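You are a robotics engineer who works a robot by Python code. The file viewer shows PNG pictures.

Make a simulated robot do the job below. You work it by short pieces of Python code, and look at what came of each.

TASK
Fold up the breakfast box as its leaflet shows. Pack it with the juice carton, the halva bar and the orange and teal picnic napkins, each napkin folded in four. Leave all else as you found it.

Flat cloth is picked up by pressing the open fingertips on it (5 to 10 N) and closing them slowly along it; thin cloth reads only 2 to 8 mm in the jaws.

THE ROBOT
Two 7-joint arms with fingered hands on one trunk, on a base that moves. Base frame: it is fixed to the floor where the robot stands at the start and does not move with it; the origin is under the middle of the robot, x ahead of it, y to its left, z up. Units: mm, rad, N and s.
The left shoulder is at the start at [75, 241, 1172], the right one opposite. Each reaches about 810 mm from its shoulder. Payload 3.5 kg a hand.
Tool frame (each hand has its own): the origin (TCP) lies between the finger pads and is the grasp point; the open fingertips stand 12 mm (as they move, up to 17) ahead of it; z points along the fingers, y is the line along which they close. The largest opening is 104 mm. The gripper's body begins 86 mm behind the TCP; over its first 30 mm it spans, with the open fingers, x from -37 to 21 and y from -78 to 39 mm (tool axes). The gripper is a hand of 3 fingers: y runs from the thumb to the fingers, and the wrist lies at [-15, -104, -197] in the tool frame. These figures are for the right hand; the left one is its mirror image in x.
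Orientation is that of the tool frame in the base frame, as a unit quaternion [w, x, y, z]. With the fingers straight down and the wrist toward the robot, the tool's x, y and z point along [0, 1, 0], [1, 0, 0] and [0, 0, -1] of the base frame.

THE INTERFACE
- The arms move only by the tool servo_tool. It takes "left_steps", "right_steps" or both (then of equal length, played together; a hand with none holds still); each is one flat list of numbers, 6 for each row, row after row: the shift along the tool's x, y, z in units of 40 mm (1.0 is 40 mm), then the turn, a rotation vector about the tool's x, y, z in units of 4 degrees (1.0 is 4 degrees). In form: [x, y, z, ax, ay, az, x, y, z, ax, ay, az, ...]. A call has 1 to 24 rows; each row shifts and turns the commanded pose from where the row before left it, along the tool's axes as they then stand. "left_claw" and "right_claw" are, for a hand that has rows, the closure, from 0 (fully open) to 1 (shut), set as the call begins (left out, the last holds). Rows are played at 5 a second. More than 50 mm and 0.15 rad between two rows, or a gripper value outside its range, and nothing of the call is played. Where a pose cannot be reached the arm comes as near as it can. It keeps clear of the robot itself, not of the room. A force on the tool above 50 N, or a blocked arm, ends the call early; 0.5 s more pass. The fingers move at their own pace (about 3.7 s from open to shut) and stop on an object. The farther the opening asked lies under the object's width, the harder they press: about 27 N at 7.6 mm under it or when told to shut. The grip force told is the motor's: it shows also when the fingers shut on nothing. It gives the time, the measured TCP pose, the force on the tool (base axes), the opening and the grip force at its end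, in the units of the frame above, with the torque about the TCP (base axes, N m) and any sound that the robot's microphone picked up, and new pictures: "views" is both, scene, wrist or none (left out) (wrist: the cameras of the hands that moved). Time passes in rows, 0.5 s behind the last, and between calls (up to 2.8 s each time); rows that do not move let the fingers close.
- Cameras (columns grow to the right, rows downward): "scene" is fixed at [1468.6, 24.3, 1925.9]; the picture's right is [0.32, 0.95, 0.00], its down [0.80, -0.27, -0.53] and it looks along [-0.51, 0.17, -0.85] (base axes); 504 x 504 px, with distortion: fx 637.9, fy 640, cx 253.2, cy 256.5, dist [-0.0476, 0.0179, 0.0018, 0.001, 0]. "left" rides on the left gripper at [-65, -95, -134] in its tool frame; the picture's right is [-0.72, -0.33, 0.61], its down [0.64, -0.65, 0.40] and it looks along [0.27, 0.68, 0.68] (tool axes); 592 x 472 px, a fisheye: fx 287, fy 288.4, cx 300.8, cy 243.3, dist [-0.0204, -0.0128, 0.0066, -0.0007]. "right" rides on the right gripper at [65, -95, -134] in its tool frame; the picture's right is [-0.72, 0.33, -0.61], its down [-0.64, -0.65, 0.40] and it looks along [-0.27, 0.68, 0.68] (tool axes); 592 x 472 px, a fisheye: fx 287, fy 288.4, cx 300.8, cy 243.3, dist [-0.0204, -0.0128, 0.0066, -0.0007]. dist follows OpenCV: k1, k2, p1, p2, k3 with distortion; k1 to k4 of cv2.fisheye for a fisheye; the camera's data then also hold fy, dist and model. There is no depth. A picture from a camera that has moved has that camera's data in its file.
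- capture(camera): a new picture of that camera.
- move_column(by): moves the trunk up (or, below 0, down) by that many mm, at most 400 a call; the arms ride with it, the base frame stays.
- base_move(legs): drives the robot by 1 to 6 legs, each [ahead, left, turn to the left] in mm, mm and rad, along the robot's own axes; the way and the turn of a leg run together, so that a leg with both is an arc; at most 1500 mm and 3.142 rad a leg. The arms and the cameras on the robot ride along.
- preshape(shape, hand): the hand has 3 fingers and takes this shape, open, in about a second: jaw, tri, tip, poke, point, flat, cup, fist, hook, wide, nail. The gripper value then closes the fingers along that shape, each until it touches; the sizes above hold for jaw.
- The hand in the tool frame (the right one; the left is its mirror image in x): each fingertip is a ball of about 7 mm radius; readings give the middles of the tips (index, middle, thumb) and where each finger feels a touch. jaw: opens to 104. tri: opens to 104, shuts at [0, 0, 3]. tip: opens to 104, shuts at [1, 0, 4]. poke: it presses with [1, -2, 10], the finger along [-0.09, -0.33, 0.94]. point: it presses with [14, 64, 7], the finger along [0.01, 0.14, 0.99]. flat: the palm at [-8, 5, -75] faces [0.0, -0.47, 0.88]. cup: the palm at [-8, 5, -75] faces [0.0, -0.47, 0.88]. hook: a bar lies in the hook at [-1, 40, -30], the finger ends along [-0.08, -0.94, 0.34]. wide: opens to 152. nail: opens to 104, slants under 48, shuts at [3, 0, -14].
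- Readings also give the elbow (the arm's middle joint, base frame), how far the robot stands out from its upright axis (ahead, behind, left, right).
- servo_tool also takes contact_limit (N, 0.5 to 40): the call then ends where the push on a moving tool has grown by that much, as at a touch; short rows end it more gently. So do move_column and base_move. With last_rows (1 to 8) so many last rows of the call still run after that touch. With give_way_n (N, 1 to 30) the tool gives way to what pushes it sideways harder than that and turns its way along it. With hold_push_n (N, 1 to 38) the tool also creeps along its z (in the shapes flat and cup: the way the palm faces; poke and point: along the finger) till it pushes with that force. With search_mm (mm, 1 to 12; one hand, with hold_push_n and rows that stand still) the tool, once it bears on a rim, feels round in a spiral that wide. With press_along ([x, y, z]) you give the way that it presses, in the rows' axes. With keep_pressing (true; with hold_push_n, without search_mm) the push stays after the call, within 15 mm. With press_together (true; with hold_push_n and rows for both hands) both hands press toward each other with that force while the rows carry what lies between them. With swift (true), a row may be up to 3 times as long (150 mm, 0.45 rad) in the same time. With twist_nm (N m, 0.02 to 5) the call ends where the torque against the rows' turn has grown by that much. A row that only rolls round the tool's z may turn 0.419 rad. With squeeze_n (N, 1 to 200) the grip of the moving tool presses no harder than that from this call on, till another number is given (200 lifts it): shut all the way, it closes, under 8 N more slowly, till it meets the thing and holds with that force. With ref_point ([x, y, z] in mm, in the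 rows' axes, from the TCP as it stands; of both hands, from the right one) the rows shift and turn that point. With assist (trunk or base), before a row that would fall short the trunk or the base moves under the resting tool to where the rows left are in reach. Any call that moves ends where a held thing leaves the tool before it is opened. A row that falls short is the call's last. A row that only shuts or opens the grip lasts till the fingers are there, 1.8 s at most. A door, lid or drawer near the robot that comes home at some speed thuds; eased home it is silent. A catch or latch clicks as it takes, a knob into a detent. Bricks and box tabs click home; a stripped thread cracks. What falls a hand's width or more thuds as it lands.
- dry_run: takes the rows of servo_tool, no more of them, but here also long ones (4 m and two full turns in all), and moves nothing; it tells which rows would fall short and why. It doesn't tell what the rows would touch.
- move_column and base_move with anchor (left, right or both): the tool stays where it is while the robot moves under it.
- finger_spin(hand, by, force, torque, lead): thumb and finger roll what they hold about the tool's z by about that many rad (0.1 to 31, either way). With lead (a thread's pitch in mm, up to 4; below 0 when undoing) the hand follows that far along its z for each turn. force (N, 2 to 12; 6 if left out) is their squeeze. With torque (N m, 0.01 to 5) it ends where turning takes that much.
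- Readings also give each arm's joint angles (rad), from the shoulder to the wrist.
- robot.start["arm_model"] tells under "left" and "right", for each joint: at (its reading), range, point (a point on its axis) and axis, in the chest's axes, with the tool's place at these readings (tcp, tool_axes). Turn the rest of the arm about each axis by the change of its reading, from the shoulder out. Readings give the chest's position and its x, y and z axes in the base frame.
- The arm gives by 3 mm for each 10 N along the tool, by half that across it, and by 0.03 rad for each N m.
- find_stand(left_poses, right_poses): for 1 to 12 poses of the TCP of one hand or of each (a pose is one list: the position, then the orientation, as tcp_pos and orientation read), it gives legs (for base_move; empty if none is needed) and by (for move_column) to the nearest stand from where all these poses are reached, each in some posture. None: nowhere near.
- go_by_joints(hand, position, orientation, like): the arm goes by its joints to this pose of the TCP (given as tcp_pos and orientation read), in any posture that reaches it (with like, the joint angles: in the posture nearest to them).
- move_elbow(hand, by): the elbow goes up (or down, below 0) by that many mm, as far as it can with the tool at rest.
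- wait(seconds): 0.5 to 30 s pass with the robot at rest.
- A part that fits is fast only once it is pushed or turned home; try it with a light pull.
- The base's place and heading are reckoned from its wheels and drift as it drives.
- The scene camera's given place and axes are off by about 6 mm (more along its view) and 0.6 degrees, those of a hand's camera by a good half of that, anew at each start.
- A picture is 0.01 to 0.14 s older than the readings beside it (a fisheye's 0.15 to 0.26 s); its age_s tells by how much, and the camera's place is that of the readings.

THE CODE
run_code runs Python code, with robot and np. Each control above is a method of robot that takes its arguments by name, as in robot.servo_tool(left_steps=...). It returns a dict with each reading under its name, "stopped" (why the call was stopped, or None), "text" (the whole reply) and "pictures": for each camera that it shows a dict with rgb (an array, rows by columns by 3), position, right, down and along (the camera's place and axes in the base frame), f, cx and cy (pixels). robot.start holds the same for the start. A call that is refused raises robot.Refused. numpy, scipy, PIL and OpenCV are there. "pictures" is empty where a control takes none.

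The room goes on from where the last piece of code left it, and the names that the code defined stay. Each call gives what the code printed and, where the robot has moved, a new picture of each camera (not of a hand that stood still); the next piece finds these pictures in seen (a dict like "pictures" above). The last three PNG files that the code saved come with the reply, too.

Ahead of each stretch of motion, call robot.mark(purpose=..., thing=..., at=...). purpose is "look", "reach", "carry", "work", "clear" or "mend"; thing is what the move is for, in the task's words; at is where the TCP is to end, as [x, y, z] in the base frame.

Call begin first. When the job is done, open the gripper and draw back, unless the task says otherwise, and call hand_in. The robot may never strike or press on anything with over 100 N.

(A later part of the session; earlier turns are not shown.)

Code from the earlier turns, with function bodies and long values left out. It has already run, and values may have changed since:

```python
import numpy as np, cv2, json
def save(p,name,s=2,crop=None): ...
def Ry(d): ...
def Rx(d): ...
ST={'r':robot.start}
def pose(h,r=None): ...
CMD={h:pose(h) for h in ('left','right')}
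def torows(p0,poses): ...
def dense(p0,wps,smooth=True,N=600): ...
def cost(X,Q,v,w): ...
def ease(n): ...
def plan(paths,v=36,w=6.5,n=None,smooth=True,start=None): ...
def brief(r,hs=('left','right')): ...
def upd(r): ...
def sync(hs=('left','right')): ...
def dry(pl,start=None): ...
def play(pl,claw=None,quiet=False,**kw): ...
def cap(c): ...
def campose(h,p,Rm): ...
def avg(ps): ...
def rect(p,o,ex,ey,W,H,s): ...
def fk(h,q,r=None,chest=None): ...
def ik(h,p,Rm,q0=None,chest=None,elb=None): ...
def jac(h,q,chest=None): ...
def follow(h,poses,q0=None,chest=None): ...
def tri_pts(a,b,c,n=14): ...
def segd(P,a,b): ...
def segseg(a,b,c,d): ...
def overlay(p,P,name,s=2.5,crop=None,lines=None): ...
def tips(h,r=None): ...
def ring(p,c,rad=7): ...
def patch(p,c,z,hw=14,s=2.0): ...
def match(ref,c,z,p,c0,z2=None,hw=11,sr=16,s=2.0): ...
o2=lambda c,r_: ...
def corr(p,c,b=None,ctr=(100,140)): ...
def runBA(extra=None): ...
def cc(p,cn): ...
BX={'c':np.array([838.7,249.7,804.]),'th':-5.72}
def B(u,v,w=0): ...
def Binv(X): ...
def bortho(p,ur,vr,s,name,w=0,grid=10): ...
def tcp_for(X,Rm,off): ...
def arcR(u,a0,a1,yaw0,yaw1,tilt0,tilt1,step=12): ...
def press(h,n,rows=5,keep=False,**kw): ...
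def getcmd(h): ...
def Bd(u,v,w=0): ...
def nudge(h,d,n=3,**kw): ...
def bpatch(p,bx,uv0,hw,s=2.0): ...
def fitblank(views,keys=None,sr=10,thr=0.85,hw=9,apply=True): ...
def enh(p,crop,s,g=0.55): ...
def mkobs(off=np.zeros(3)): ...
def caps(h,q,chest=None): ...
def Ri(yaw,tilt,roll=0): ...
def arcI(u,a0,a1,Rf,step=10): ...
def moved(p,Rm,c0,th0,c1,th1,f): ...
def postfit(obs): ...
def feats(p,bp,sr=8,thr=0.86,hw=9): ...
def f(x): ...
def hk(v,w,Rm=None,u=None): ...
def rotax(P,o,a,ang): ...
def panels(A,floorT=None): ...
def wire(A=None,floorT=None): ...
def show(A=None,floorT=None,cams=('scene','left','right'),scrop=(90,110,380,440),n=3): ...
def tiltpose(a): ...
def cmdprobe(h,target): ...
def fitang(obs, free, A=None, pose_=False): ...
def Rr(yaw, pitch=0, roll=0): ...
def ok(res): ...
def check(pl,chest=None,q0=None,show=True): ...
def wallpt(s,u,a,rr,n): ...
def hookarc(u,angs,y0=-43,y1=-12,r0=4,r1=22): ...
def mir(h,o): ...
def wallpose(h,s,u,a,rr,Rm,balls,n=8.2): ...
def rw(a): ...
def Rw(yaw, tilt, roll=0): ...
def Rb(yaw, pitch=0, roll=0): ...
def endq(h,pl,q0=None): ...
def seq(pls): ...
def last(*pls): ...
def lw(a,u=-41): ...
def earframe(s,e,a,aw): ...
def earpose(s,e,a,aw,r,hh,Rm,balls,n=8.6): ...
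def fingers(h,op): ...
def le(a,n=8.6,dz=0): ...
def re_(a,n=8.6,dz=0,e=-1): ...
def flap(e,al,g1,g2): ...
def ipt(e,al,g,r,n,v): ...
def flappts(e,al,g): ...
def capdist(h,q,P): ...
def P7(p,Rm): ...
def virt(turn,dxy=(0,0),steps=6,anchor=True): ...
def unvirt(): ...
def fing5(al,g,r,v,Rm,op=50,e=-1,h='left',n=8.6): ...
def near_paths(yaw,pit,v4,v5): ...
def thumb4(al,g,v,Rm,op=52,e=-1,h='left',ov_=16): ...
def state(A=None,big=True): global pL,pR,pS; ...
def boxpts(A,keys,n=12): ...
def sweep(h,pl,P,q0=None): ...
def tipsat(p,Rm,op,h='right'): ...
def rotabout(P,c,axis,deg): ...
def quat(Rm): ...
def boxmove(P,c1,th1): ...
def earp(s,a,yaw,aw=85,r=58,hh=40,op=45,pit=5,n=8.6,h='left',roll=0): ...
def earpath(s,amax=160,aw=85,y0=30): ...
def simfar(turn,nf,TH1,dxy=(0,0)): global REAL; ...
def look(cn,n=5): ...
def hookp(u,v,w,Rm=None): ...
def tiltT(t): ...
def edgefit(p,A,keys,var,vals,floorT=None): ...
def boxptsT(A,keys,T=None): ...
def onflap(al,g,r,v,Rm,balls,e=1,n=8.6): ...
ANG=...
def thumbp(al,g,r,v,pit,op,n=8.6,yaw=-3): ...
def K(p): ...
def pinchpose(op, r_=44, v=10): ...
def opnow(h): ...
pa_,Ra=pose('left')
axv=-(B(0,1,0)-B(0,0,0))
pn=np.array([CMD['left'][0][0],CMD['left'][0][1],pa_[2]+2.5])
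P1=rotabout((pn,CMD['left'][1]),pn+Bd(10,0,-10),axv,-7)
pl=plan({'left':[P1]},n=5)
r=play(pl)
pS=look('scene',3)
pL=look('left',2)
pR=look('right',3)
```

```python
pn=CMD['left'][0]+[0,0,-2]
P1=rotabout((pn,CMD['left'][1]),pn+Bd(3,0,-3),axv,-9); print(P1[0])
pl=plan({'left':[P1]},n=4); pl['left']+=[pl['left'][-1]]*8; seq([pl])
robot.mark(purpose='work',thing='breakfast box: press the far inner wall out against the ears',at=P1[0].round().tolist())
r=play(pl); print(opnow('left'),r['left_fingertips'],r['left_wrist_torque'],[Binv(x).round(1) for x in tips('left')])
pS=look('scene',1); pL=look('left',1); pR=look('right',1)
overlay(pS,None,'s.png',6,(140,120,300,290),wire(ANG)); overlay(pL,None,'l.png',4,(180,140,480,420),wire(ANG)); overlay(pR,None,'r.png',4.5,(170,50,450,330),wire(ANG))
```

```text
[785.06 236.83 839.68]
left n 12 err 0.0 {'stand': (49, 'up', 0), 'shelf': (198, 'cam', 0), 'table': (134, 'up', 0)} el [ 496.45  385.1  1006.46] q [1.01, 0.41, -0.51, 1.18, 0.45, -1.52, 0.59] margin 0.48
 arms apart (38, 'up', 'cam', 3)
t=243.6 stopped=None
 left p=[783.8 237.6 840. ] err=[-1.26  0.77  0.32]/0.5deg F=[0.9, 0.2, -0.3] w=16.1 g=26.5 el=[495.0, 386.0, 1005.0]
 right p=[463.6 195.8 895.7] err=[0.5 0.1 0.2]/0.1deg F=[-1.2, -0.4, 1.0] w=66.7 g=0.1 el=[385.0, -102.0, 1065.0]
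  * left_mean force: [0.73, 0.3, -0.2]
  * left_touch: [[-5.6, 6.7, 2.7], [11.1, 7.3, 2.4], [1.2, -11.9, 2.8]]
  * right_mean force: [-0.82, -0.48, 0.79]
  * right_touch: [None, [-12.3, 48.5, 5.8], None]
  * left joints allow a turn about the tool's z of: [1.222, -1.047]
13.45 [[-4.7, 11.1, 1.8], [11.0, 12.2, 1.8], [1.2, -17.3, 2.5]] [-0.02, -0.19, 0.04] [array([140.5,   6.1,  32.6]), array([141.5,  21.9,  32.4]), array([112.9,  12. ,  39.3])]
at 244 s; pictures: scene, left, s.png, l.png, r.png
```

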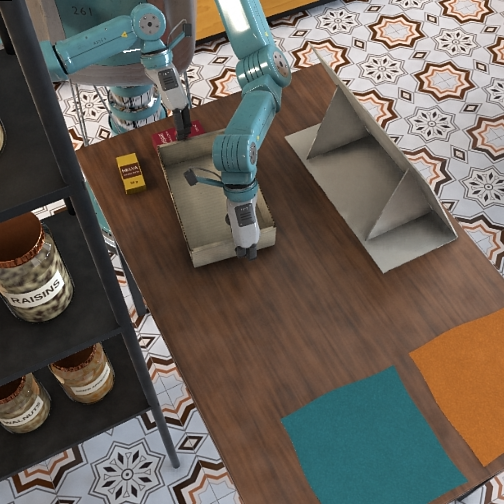

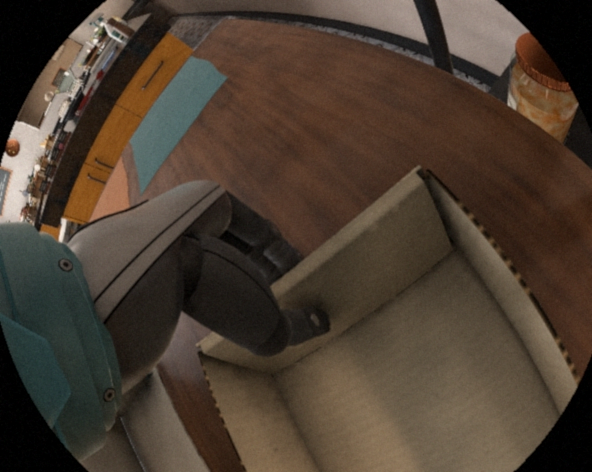

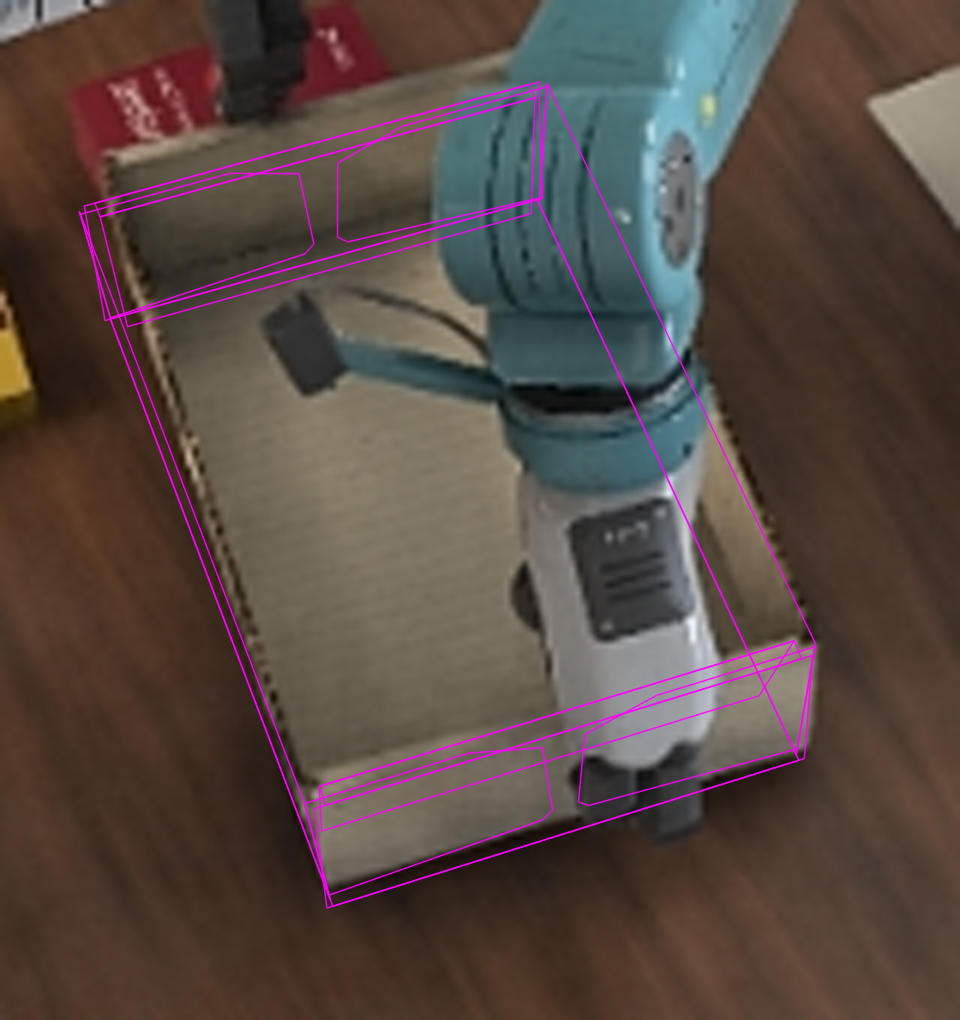

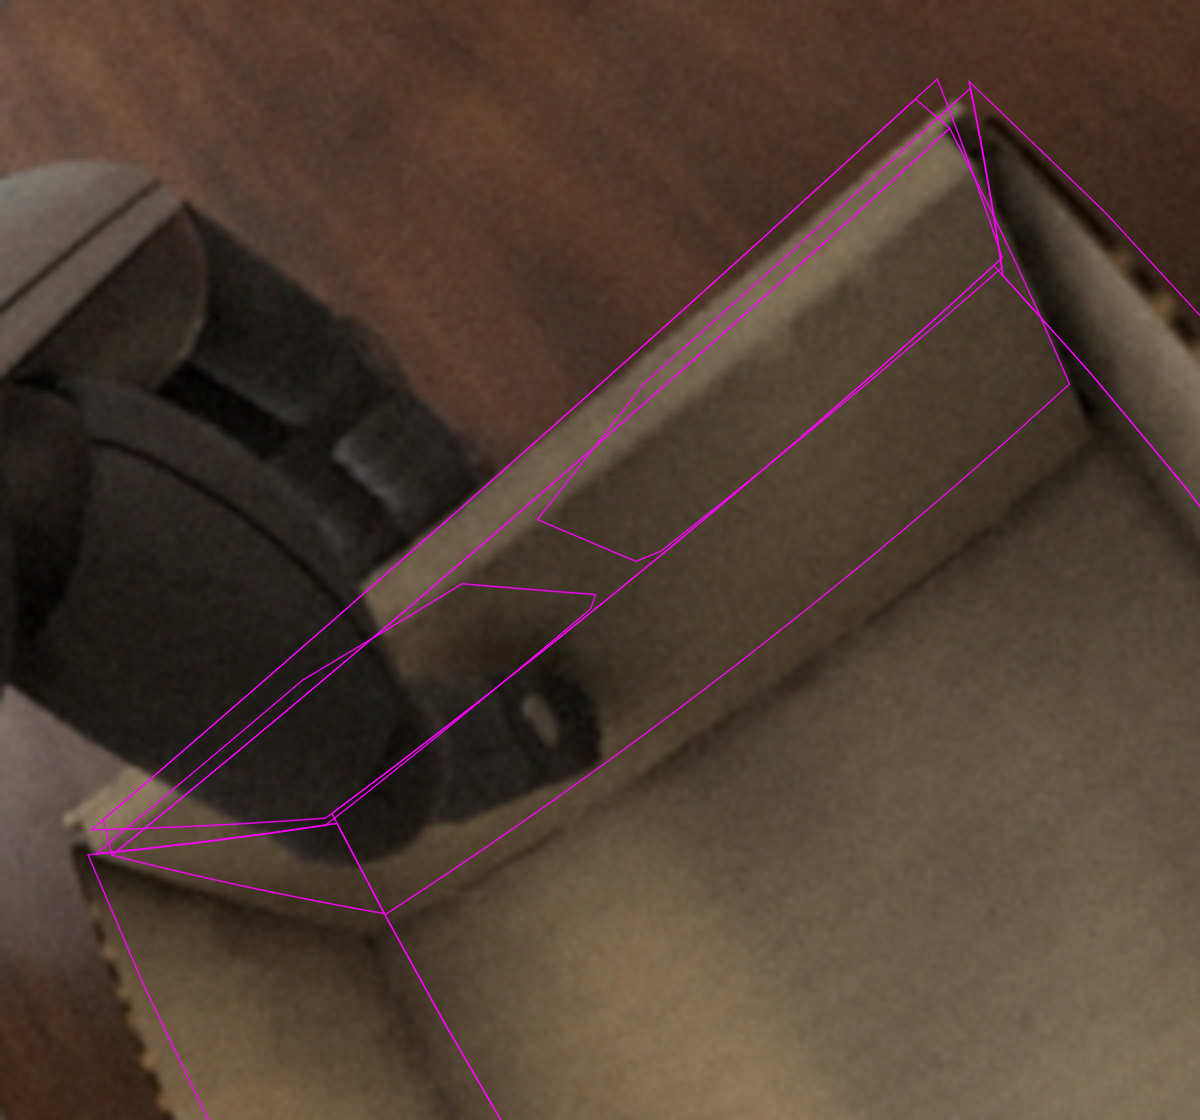

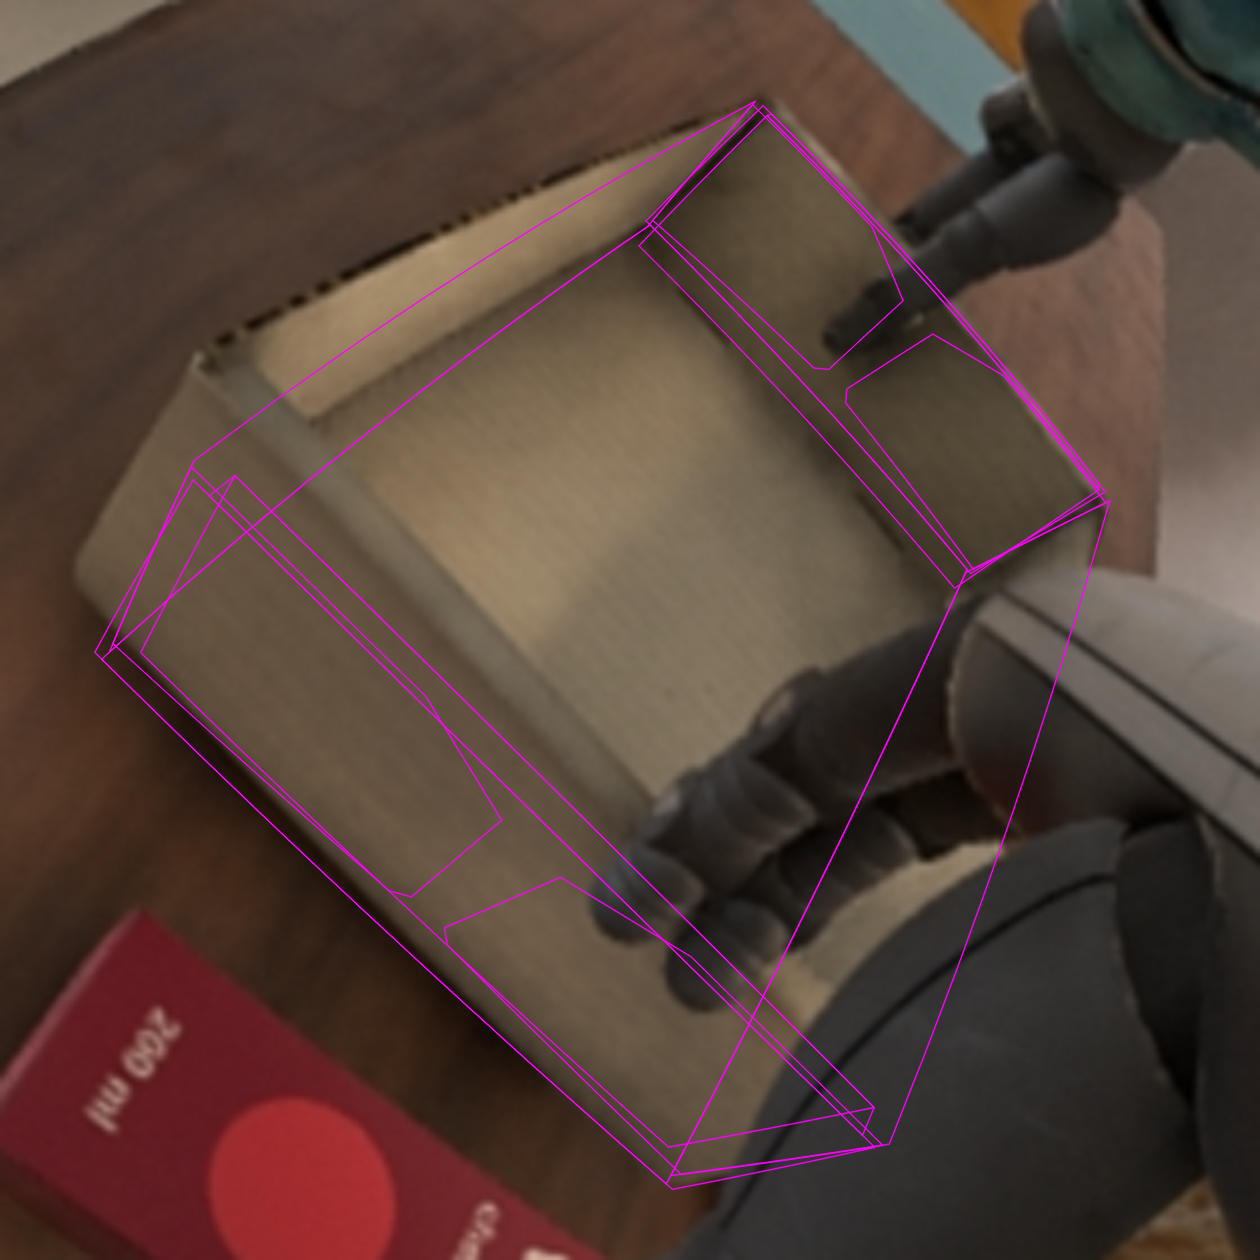

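```python
BX['c']=B(-3,0,0)
Rm=Rb(0,-3,0); op=28
pA=CMD['left'][0]+Bd(-1,0,-2.5)
pB=tcp_for(B(146.5,11,11),Rm,[2.5,7.5+op/2,4]); print(pB,tipsat(pB,Rm,op,'left'))
pa=plan({'left':[(pA,Rb(0,-6,0))]},n=3)
pb=plan({'left':[(pB+Bd(1,0,14),Rm),(pB,Rm)]},n=7,start=last(pa)); seq([pa,pb])
if seq.good:
    robot.mark(purpose='mend',thing='breakfast box: pinch the far wall lower, near the tabs',at=pB.round().tolist())
    r=play(pa,quiet=True); print(r['left_wrist_force'],r['left_wrist_torque'])
    r=play(pb,claw={'left':1-op/104}); print(opnow('left'),[Binv(x).round(1) for x in tips('left')])
    pS=look('scene',1); pL=look('left',1); pR=look('right',1)
    overlay(pS,None,'s.png',6,(140,120,300,290),wire(ANG)); overlay(pL,None,'l.png',4,(180,120,480,420),wire(ANG)); overlay(pR,None,'r.png',4.5,(170,50,450,330),wire(ANG))
```

```text
[775.92 234.98 818.92] [array([146.5,   2.5,  11. ]), array([146.5,  19.5,  11. ]), array([103.1,   8.5,  14.3])]
left n 3 err 0.0 {'stand': (49, 'up', 2), 'shelf': (197, 'cam', 2), 'table': (129, 'up', 2)} el [476.54 405.82 984.71] q [0.89, 0.46, -0.52, 1.39, 0.36, -1.45, 0.69] margin 0.50
 arms apart (41, 'up', 'cam', 0)
left n 7 err 0.0 {'stand': (49, 'up', 1), 'shelf': (194, 'cam', 3), 'table': (115, 'up', 6)} el [462.54 413.32 970.92] q [0.81, 0.48, -0.53, 1.45, 0.3, -1.39, 0.74] margin 0.56
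 arms apart (47, 'up', 'cam', 0)
[0.4, -0.2, 0.2] [0.01, 0.06, 0.04]
t=246.4 stopped=None
 left p=[774.3 236.2 819.4] err=[-1.62  1.22  0.48]/0.2deg F=[0.3, 0.3, 0.9] w=27.9 g=3.9 el=[461.0, 414.0, 970.0]
 right p=[463.5 195.8 895.7] err=[0.4 0.1 0.2]/0.1deg F=[-0.1, -0.6, 0.4] w=66.7 g=0.0 el=[385.0, -103.0, 1065.0]
  * left_touch: [[-5.8, 14.2, 4.5], [10.8, 15.3, 2.9], [-1.2, -12.0, 4.2]]
  * left joints allow a turn about the tool's z of: [1.571, -1.396]
22.400000000000006 [array([143.4,   3.8,  11.3]), array([144.1,  20.9,  12.6]), array([106. ,   9.5,  15.3])]
at 246 s; pictures: scene, left, s.png, l.png, r.png
```

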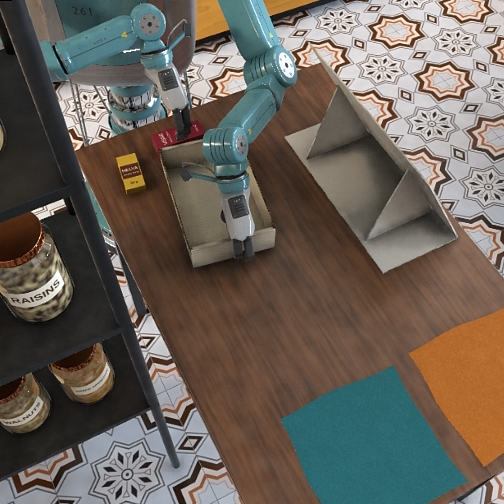

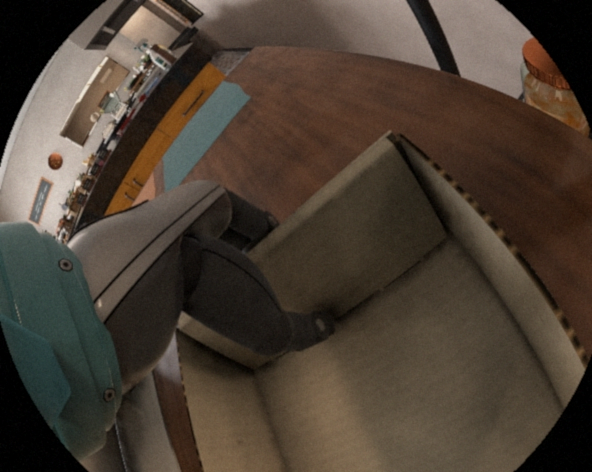

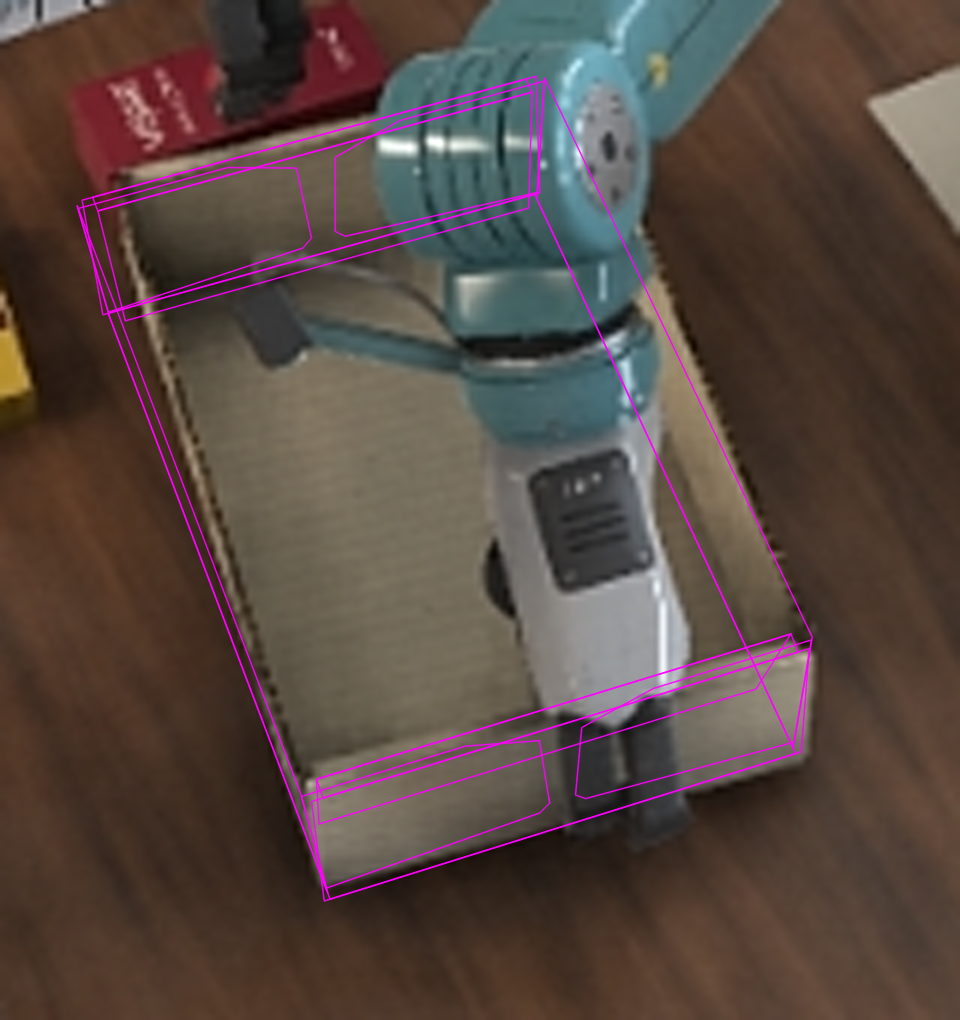

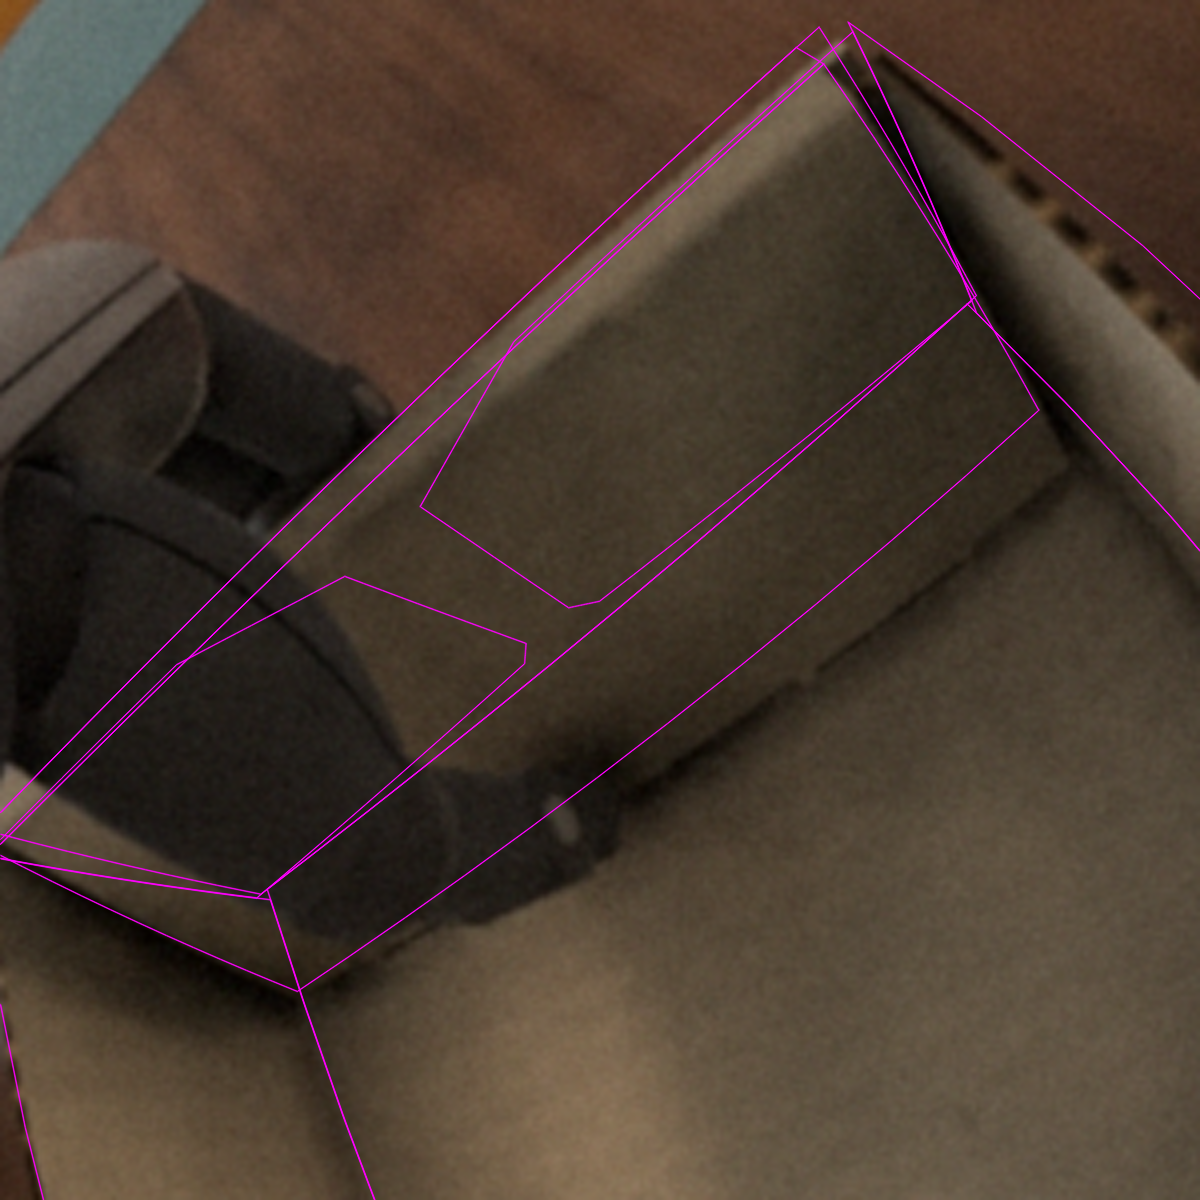

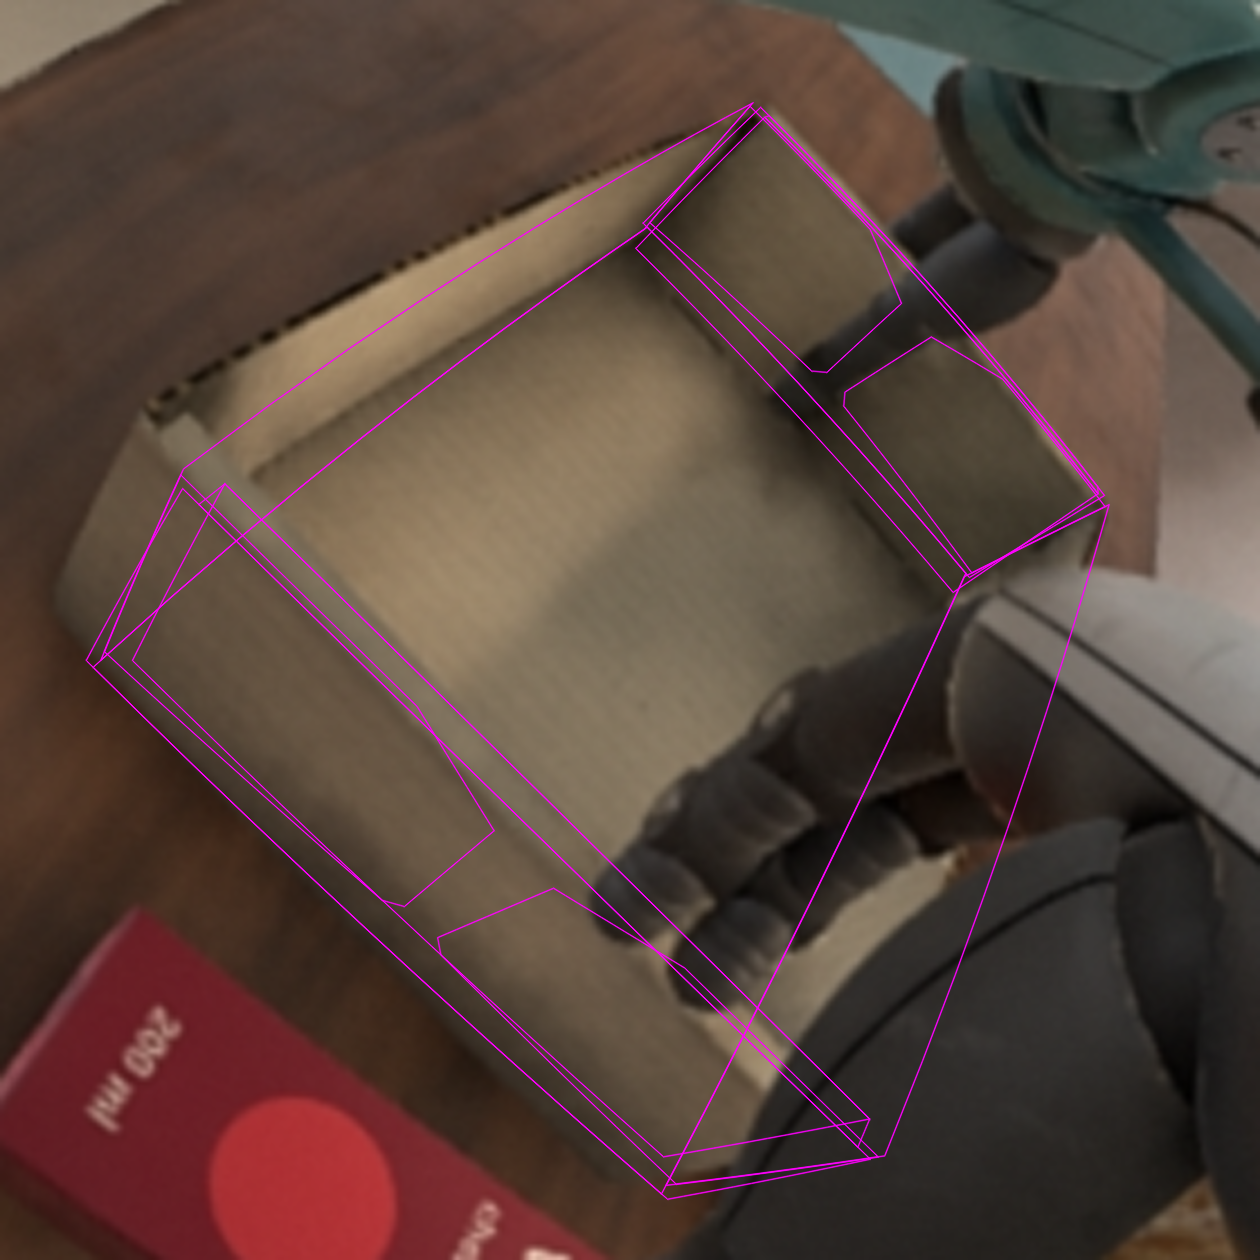

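```python
P1=(CMD['left'][0]+Bd(7,0,1.5),Rb(0,-5,0))
pl=plan({'left':[P1]},n=9); pl['left']+=[pl['left'][-1]]*5; seq([pl])
robot.mark(purpose='work',thing='breakfast box: press the far inner wall out against the ears',at=P1[0].round().tolist())
r=play(pl,claw={'left':1.0}); print(opnow('left'),r['left_fingertips'],r['left_wrist_torque'],[Binv(x).round(1) for x in tips('left')])
pS=look('scene',1); pL=look('left',1); pR=look('right',1)
overlay(pS,None,'s.png',6,(140,120,300,290),wire(ANG)); save(pL,'l.png',4,crop=(170,110,480,420)); save(pR,'r.png',4.5,crop=(170,50,450,330))
```

```text
left n 14 err 0.0 {'stand': (54, 'up', 0), 'shelf': (194, 'cam', 0), 'table': (115, 'up', 0)} el [470.19 405.5  977.1 ] q [0.85, 0.46, -0.52, 1.38, 0.33, -1.4, 0.7] margin 0.61
 arms apart (46, 'up', 'cam', 8)
t=249.3 stopped=None
 left p=[781.3 236.3 820.8] err=[-1.62  1.05  0.38]/0.6deg F=[-0.7, 0.2, -0.1] w=10.5 g=26.8 el=[468.0, 407.9, 975.0]
 right p=[463.5 195.9 895.7] err=[0.4 0.2 0.2]/0.2deg F=[-0.1, -0.4, 0.4] w=66.7 g=0.0 el=[385.0, -103.0, 1065.0]
  * left_mean force: [-0.6, 0.15, -0.05]
  * left_touch: [[-5.5, 5.6, 3.0], [12.0, 5.2, 3.5], [-1.4, -2.9, 1.0]]
  * right_mean force: [-0.06, -0.44, 0.33]
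  * left joints allow a turn about the tool's z of: [1.396, -1.222]
3.75 [[-6.5, 10.0, 2.7], [11.6, 11.1, 1.9], [-1.4, -8.7, 1.2]] [-0.03, -0.12, 0.01] [array([140.4,   3.1,  14.5]), array([141.6,  21.2,  15.3]), array([121.9,   8.2,  17.5])]
at 249 s; pictures: scene, left, s.png, l.png, r.png
```

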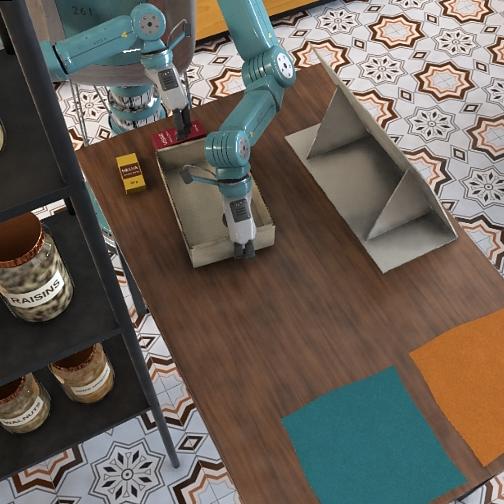

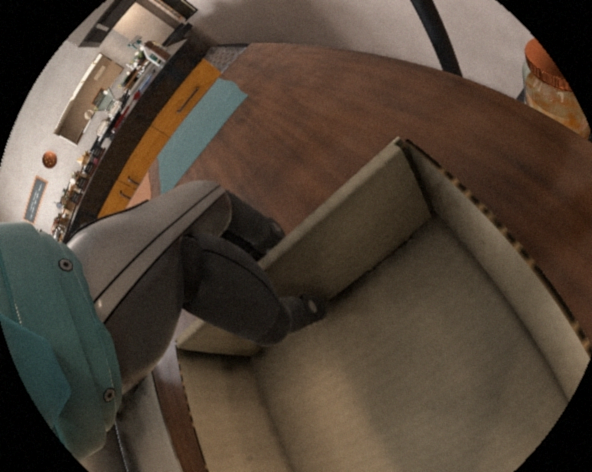

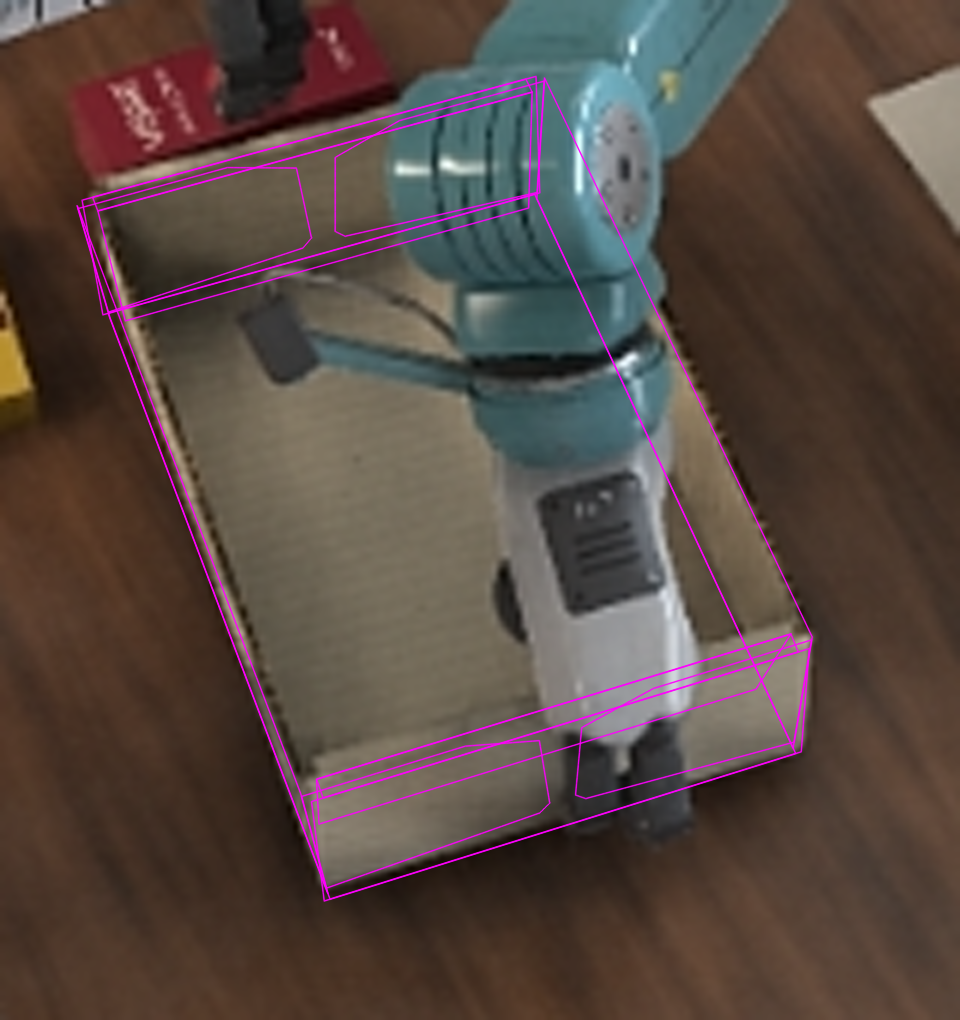

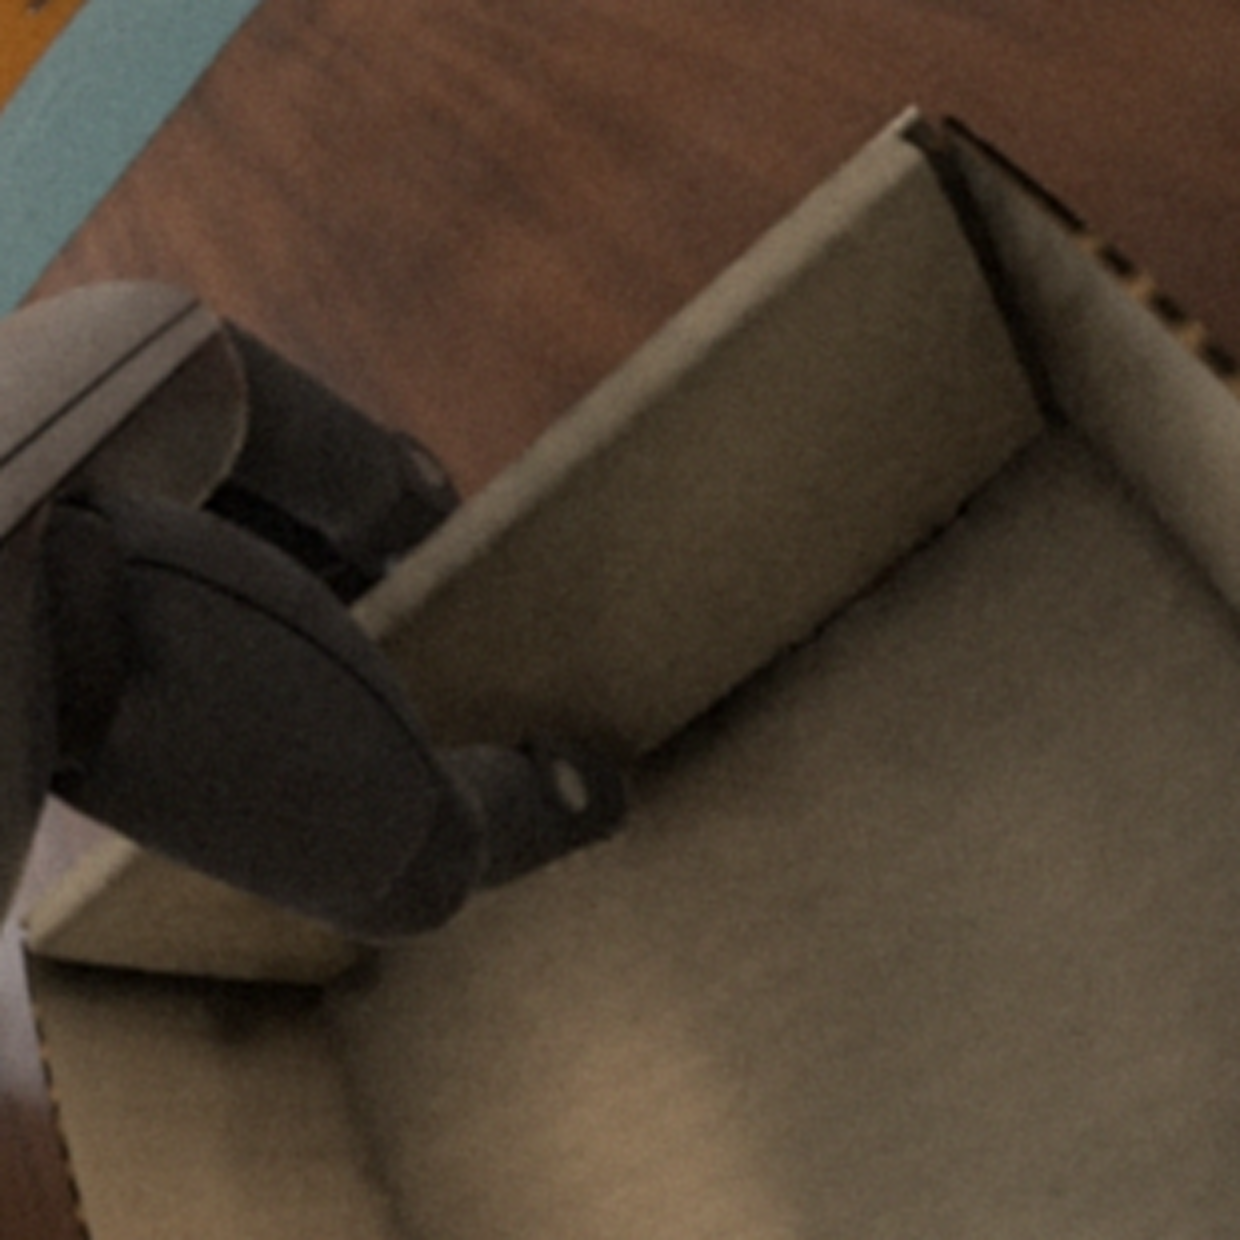

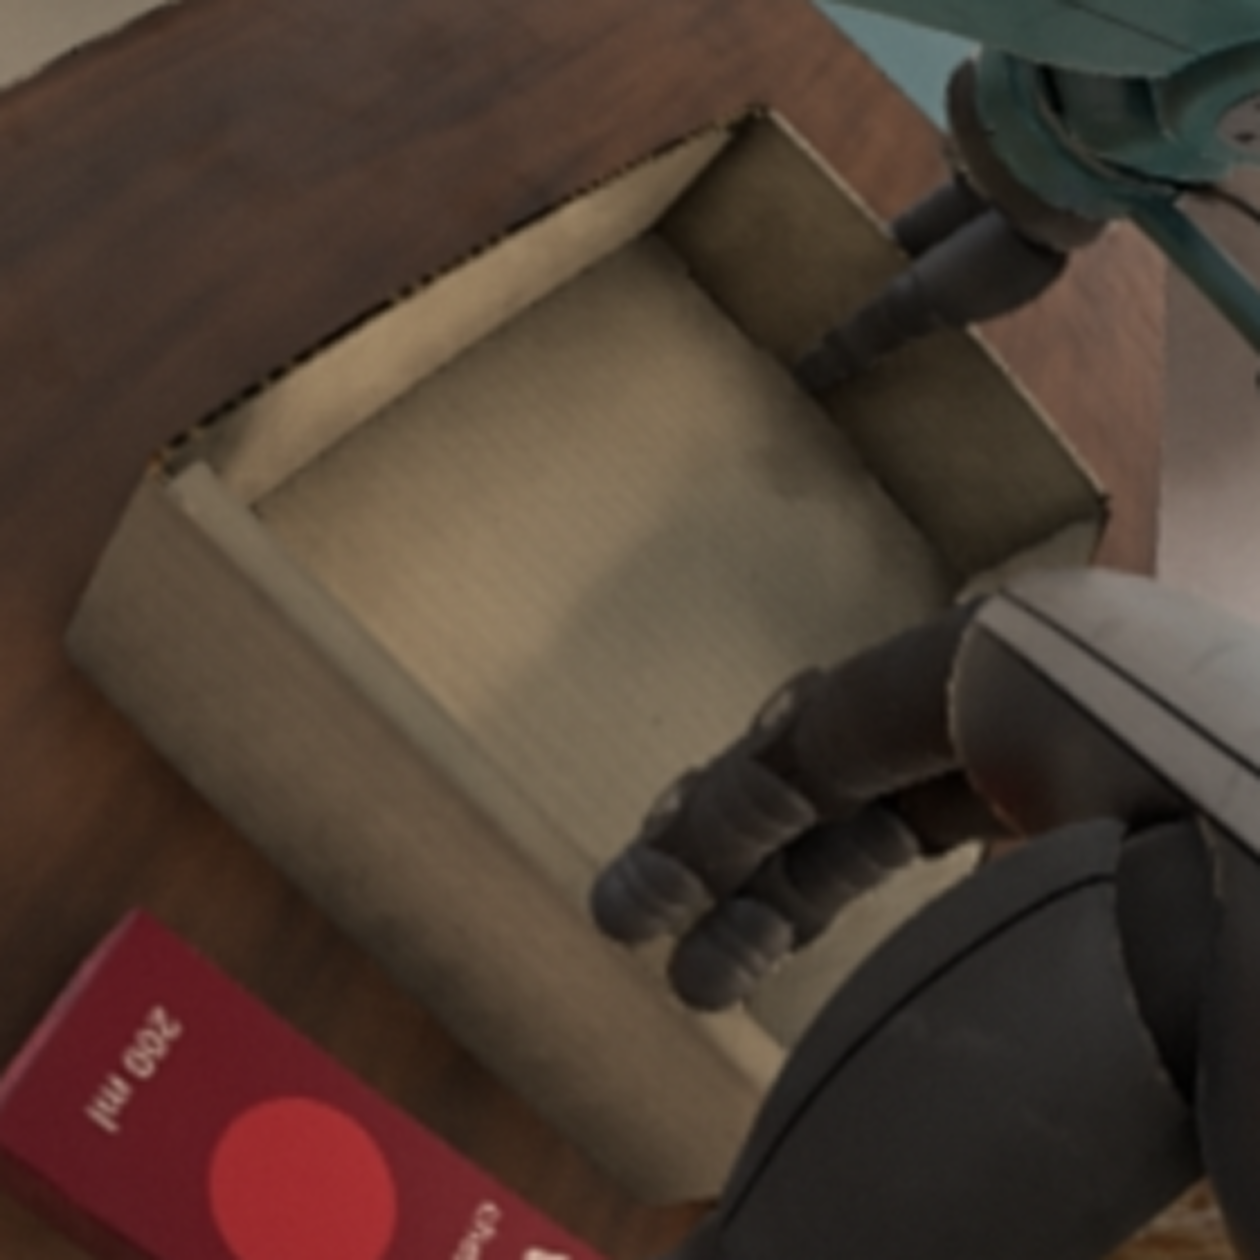

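```python
P0=CMD['left']; c_=P0[0]+P0[1]@np.array([0,3,1.])
P1=rotabout(P0,c_,axv,10); pl=plan({'left':[P1]},n=9); seq([pl])
robot.mark(purpose='work',thing='breakfast box: press the far inner wall down till its tabs click',at=(P1[0]-[0,0,3]).round().tolist())
r=play(pl,hold_push_n=16); print(r['left_fingertips'],r['left_wrist_torque'],[Binv(x).round(1) for x in tips('left')])
pS=look('scene',2); pL=look('left',2); pR=look('right',2)
save(pS,'s.png',6,crop=(140,120,300,290)); save(pL,'l.png',4,crop=(170,110,480,420)); save(pR,'r.png',4.5,crop=(170,50,450,330))
```

```text
left n 9 err 0.0 {'stand': (54, 'up', 0), 'shelf': (194, 'cam', 2), 'table': (104, 'up', 8)} el [449.17 422.3  960.16] q [0.74, 0.49, -0.54, 1.53, 0.18, -1.3, 0.81] margin 0.61
 arms apart (47, 'up', 'cam', 0)
t=251.4 stopped=None
 left p=[780.9 236.2 816.8] err=[-1.84  0.96 -3.1 ]/0.7deg F=[-3.0, 1.7, 13.8] w=10.8 g=27.1 el=[446.0, 422.0, 957.0]
 right p=[462.3 195.8 896.1] err=[-0.8  0.1  0.6]/0.1deg F=[-0.1, -0.5, 0.3] w=66.7 g=0.0 el=[385.0, -103.0, 1065.0]
  * left_touch: [[-5.3, 5.6, 2.1], [12.1, 6.6, 2.1], [0.2, -3.4, 0.4]]
  * left joints allow a turn about the tool's z of: [1.745, -1.047]
  * heard: click, click
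[[-6.5, 10.0, 2.7], [11.6, 11.1, 1.9], [0.0, -7.9, 0.6]] [-0.06, 0.06, 0.0] [array([140.5,   3.1,  12.3]), array([141.4,  21.2,  13.2]), array([122.5,   9.5,  12.6])]
at 251 s; pictures: scene, left, s.png, l.png, r.png
```

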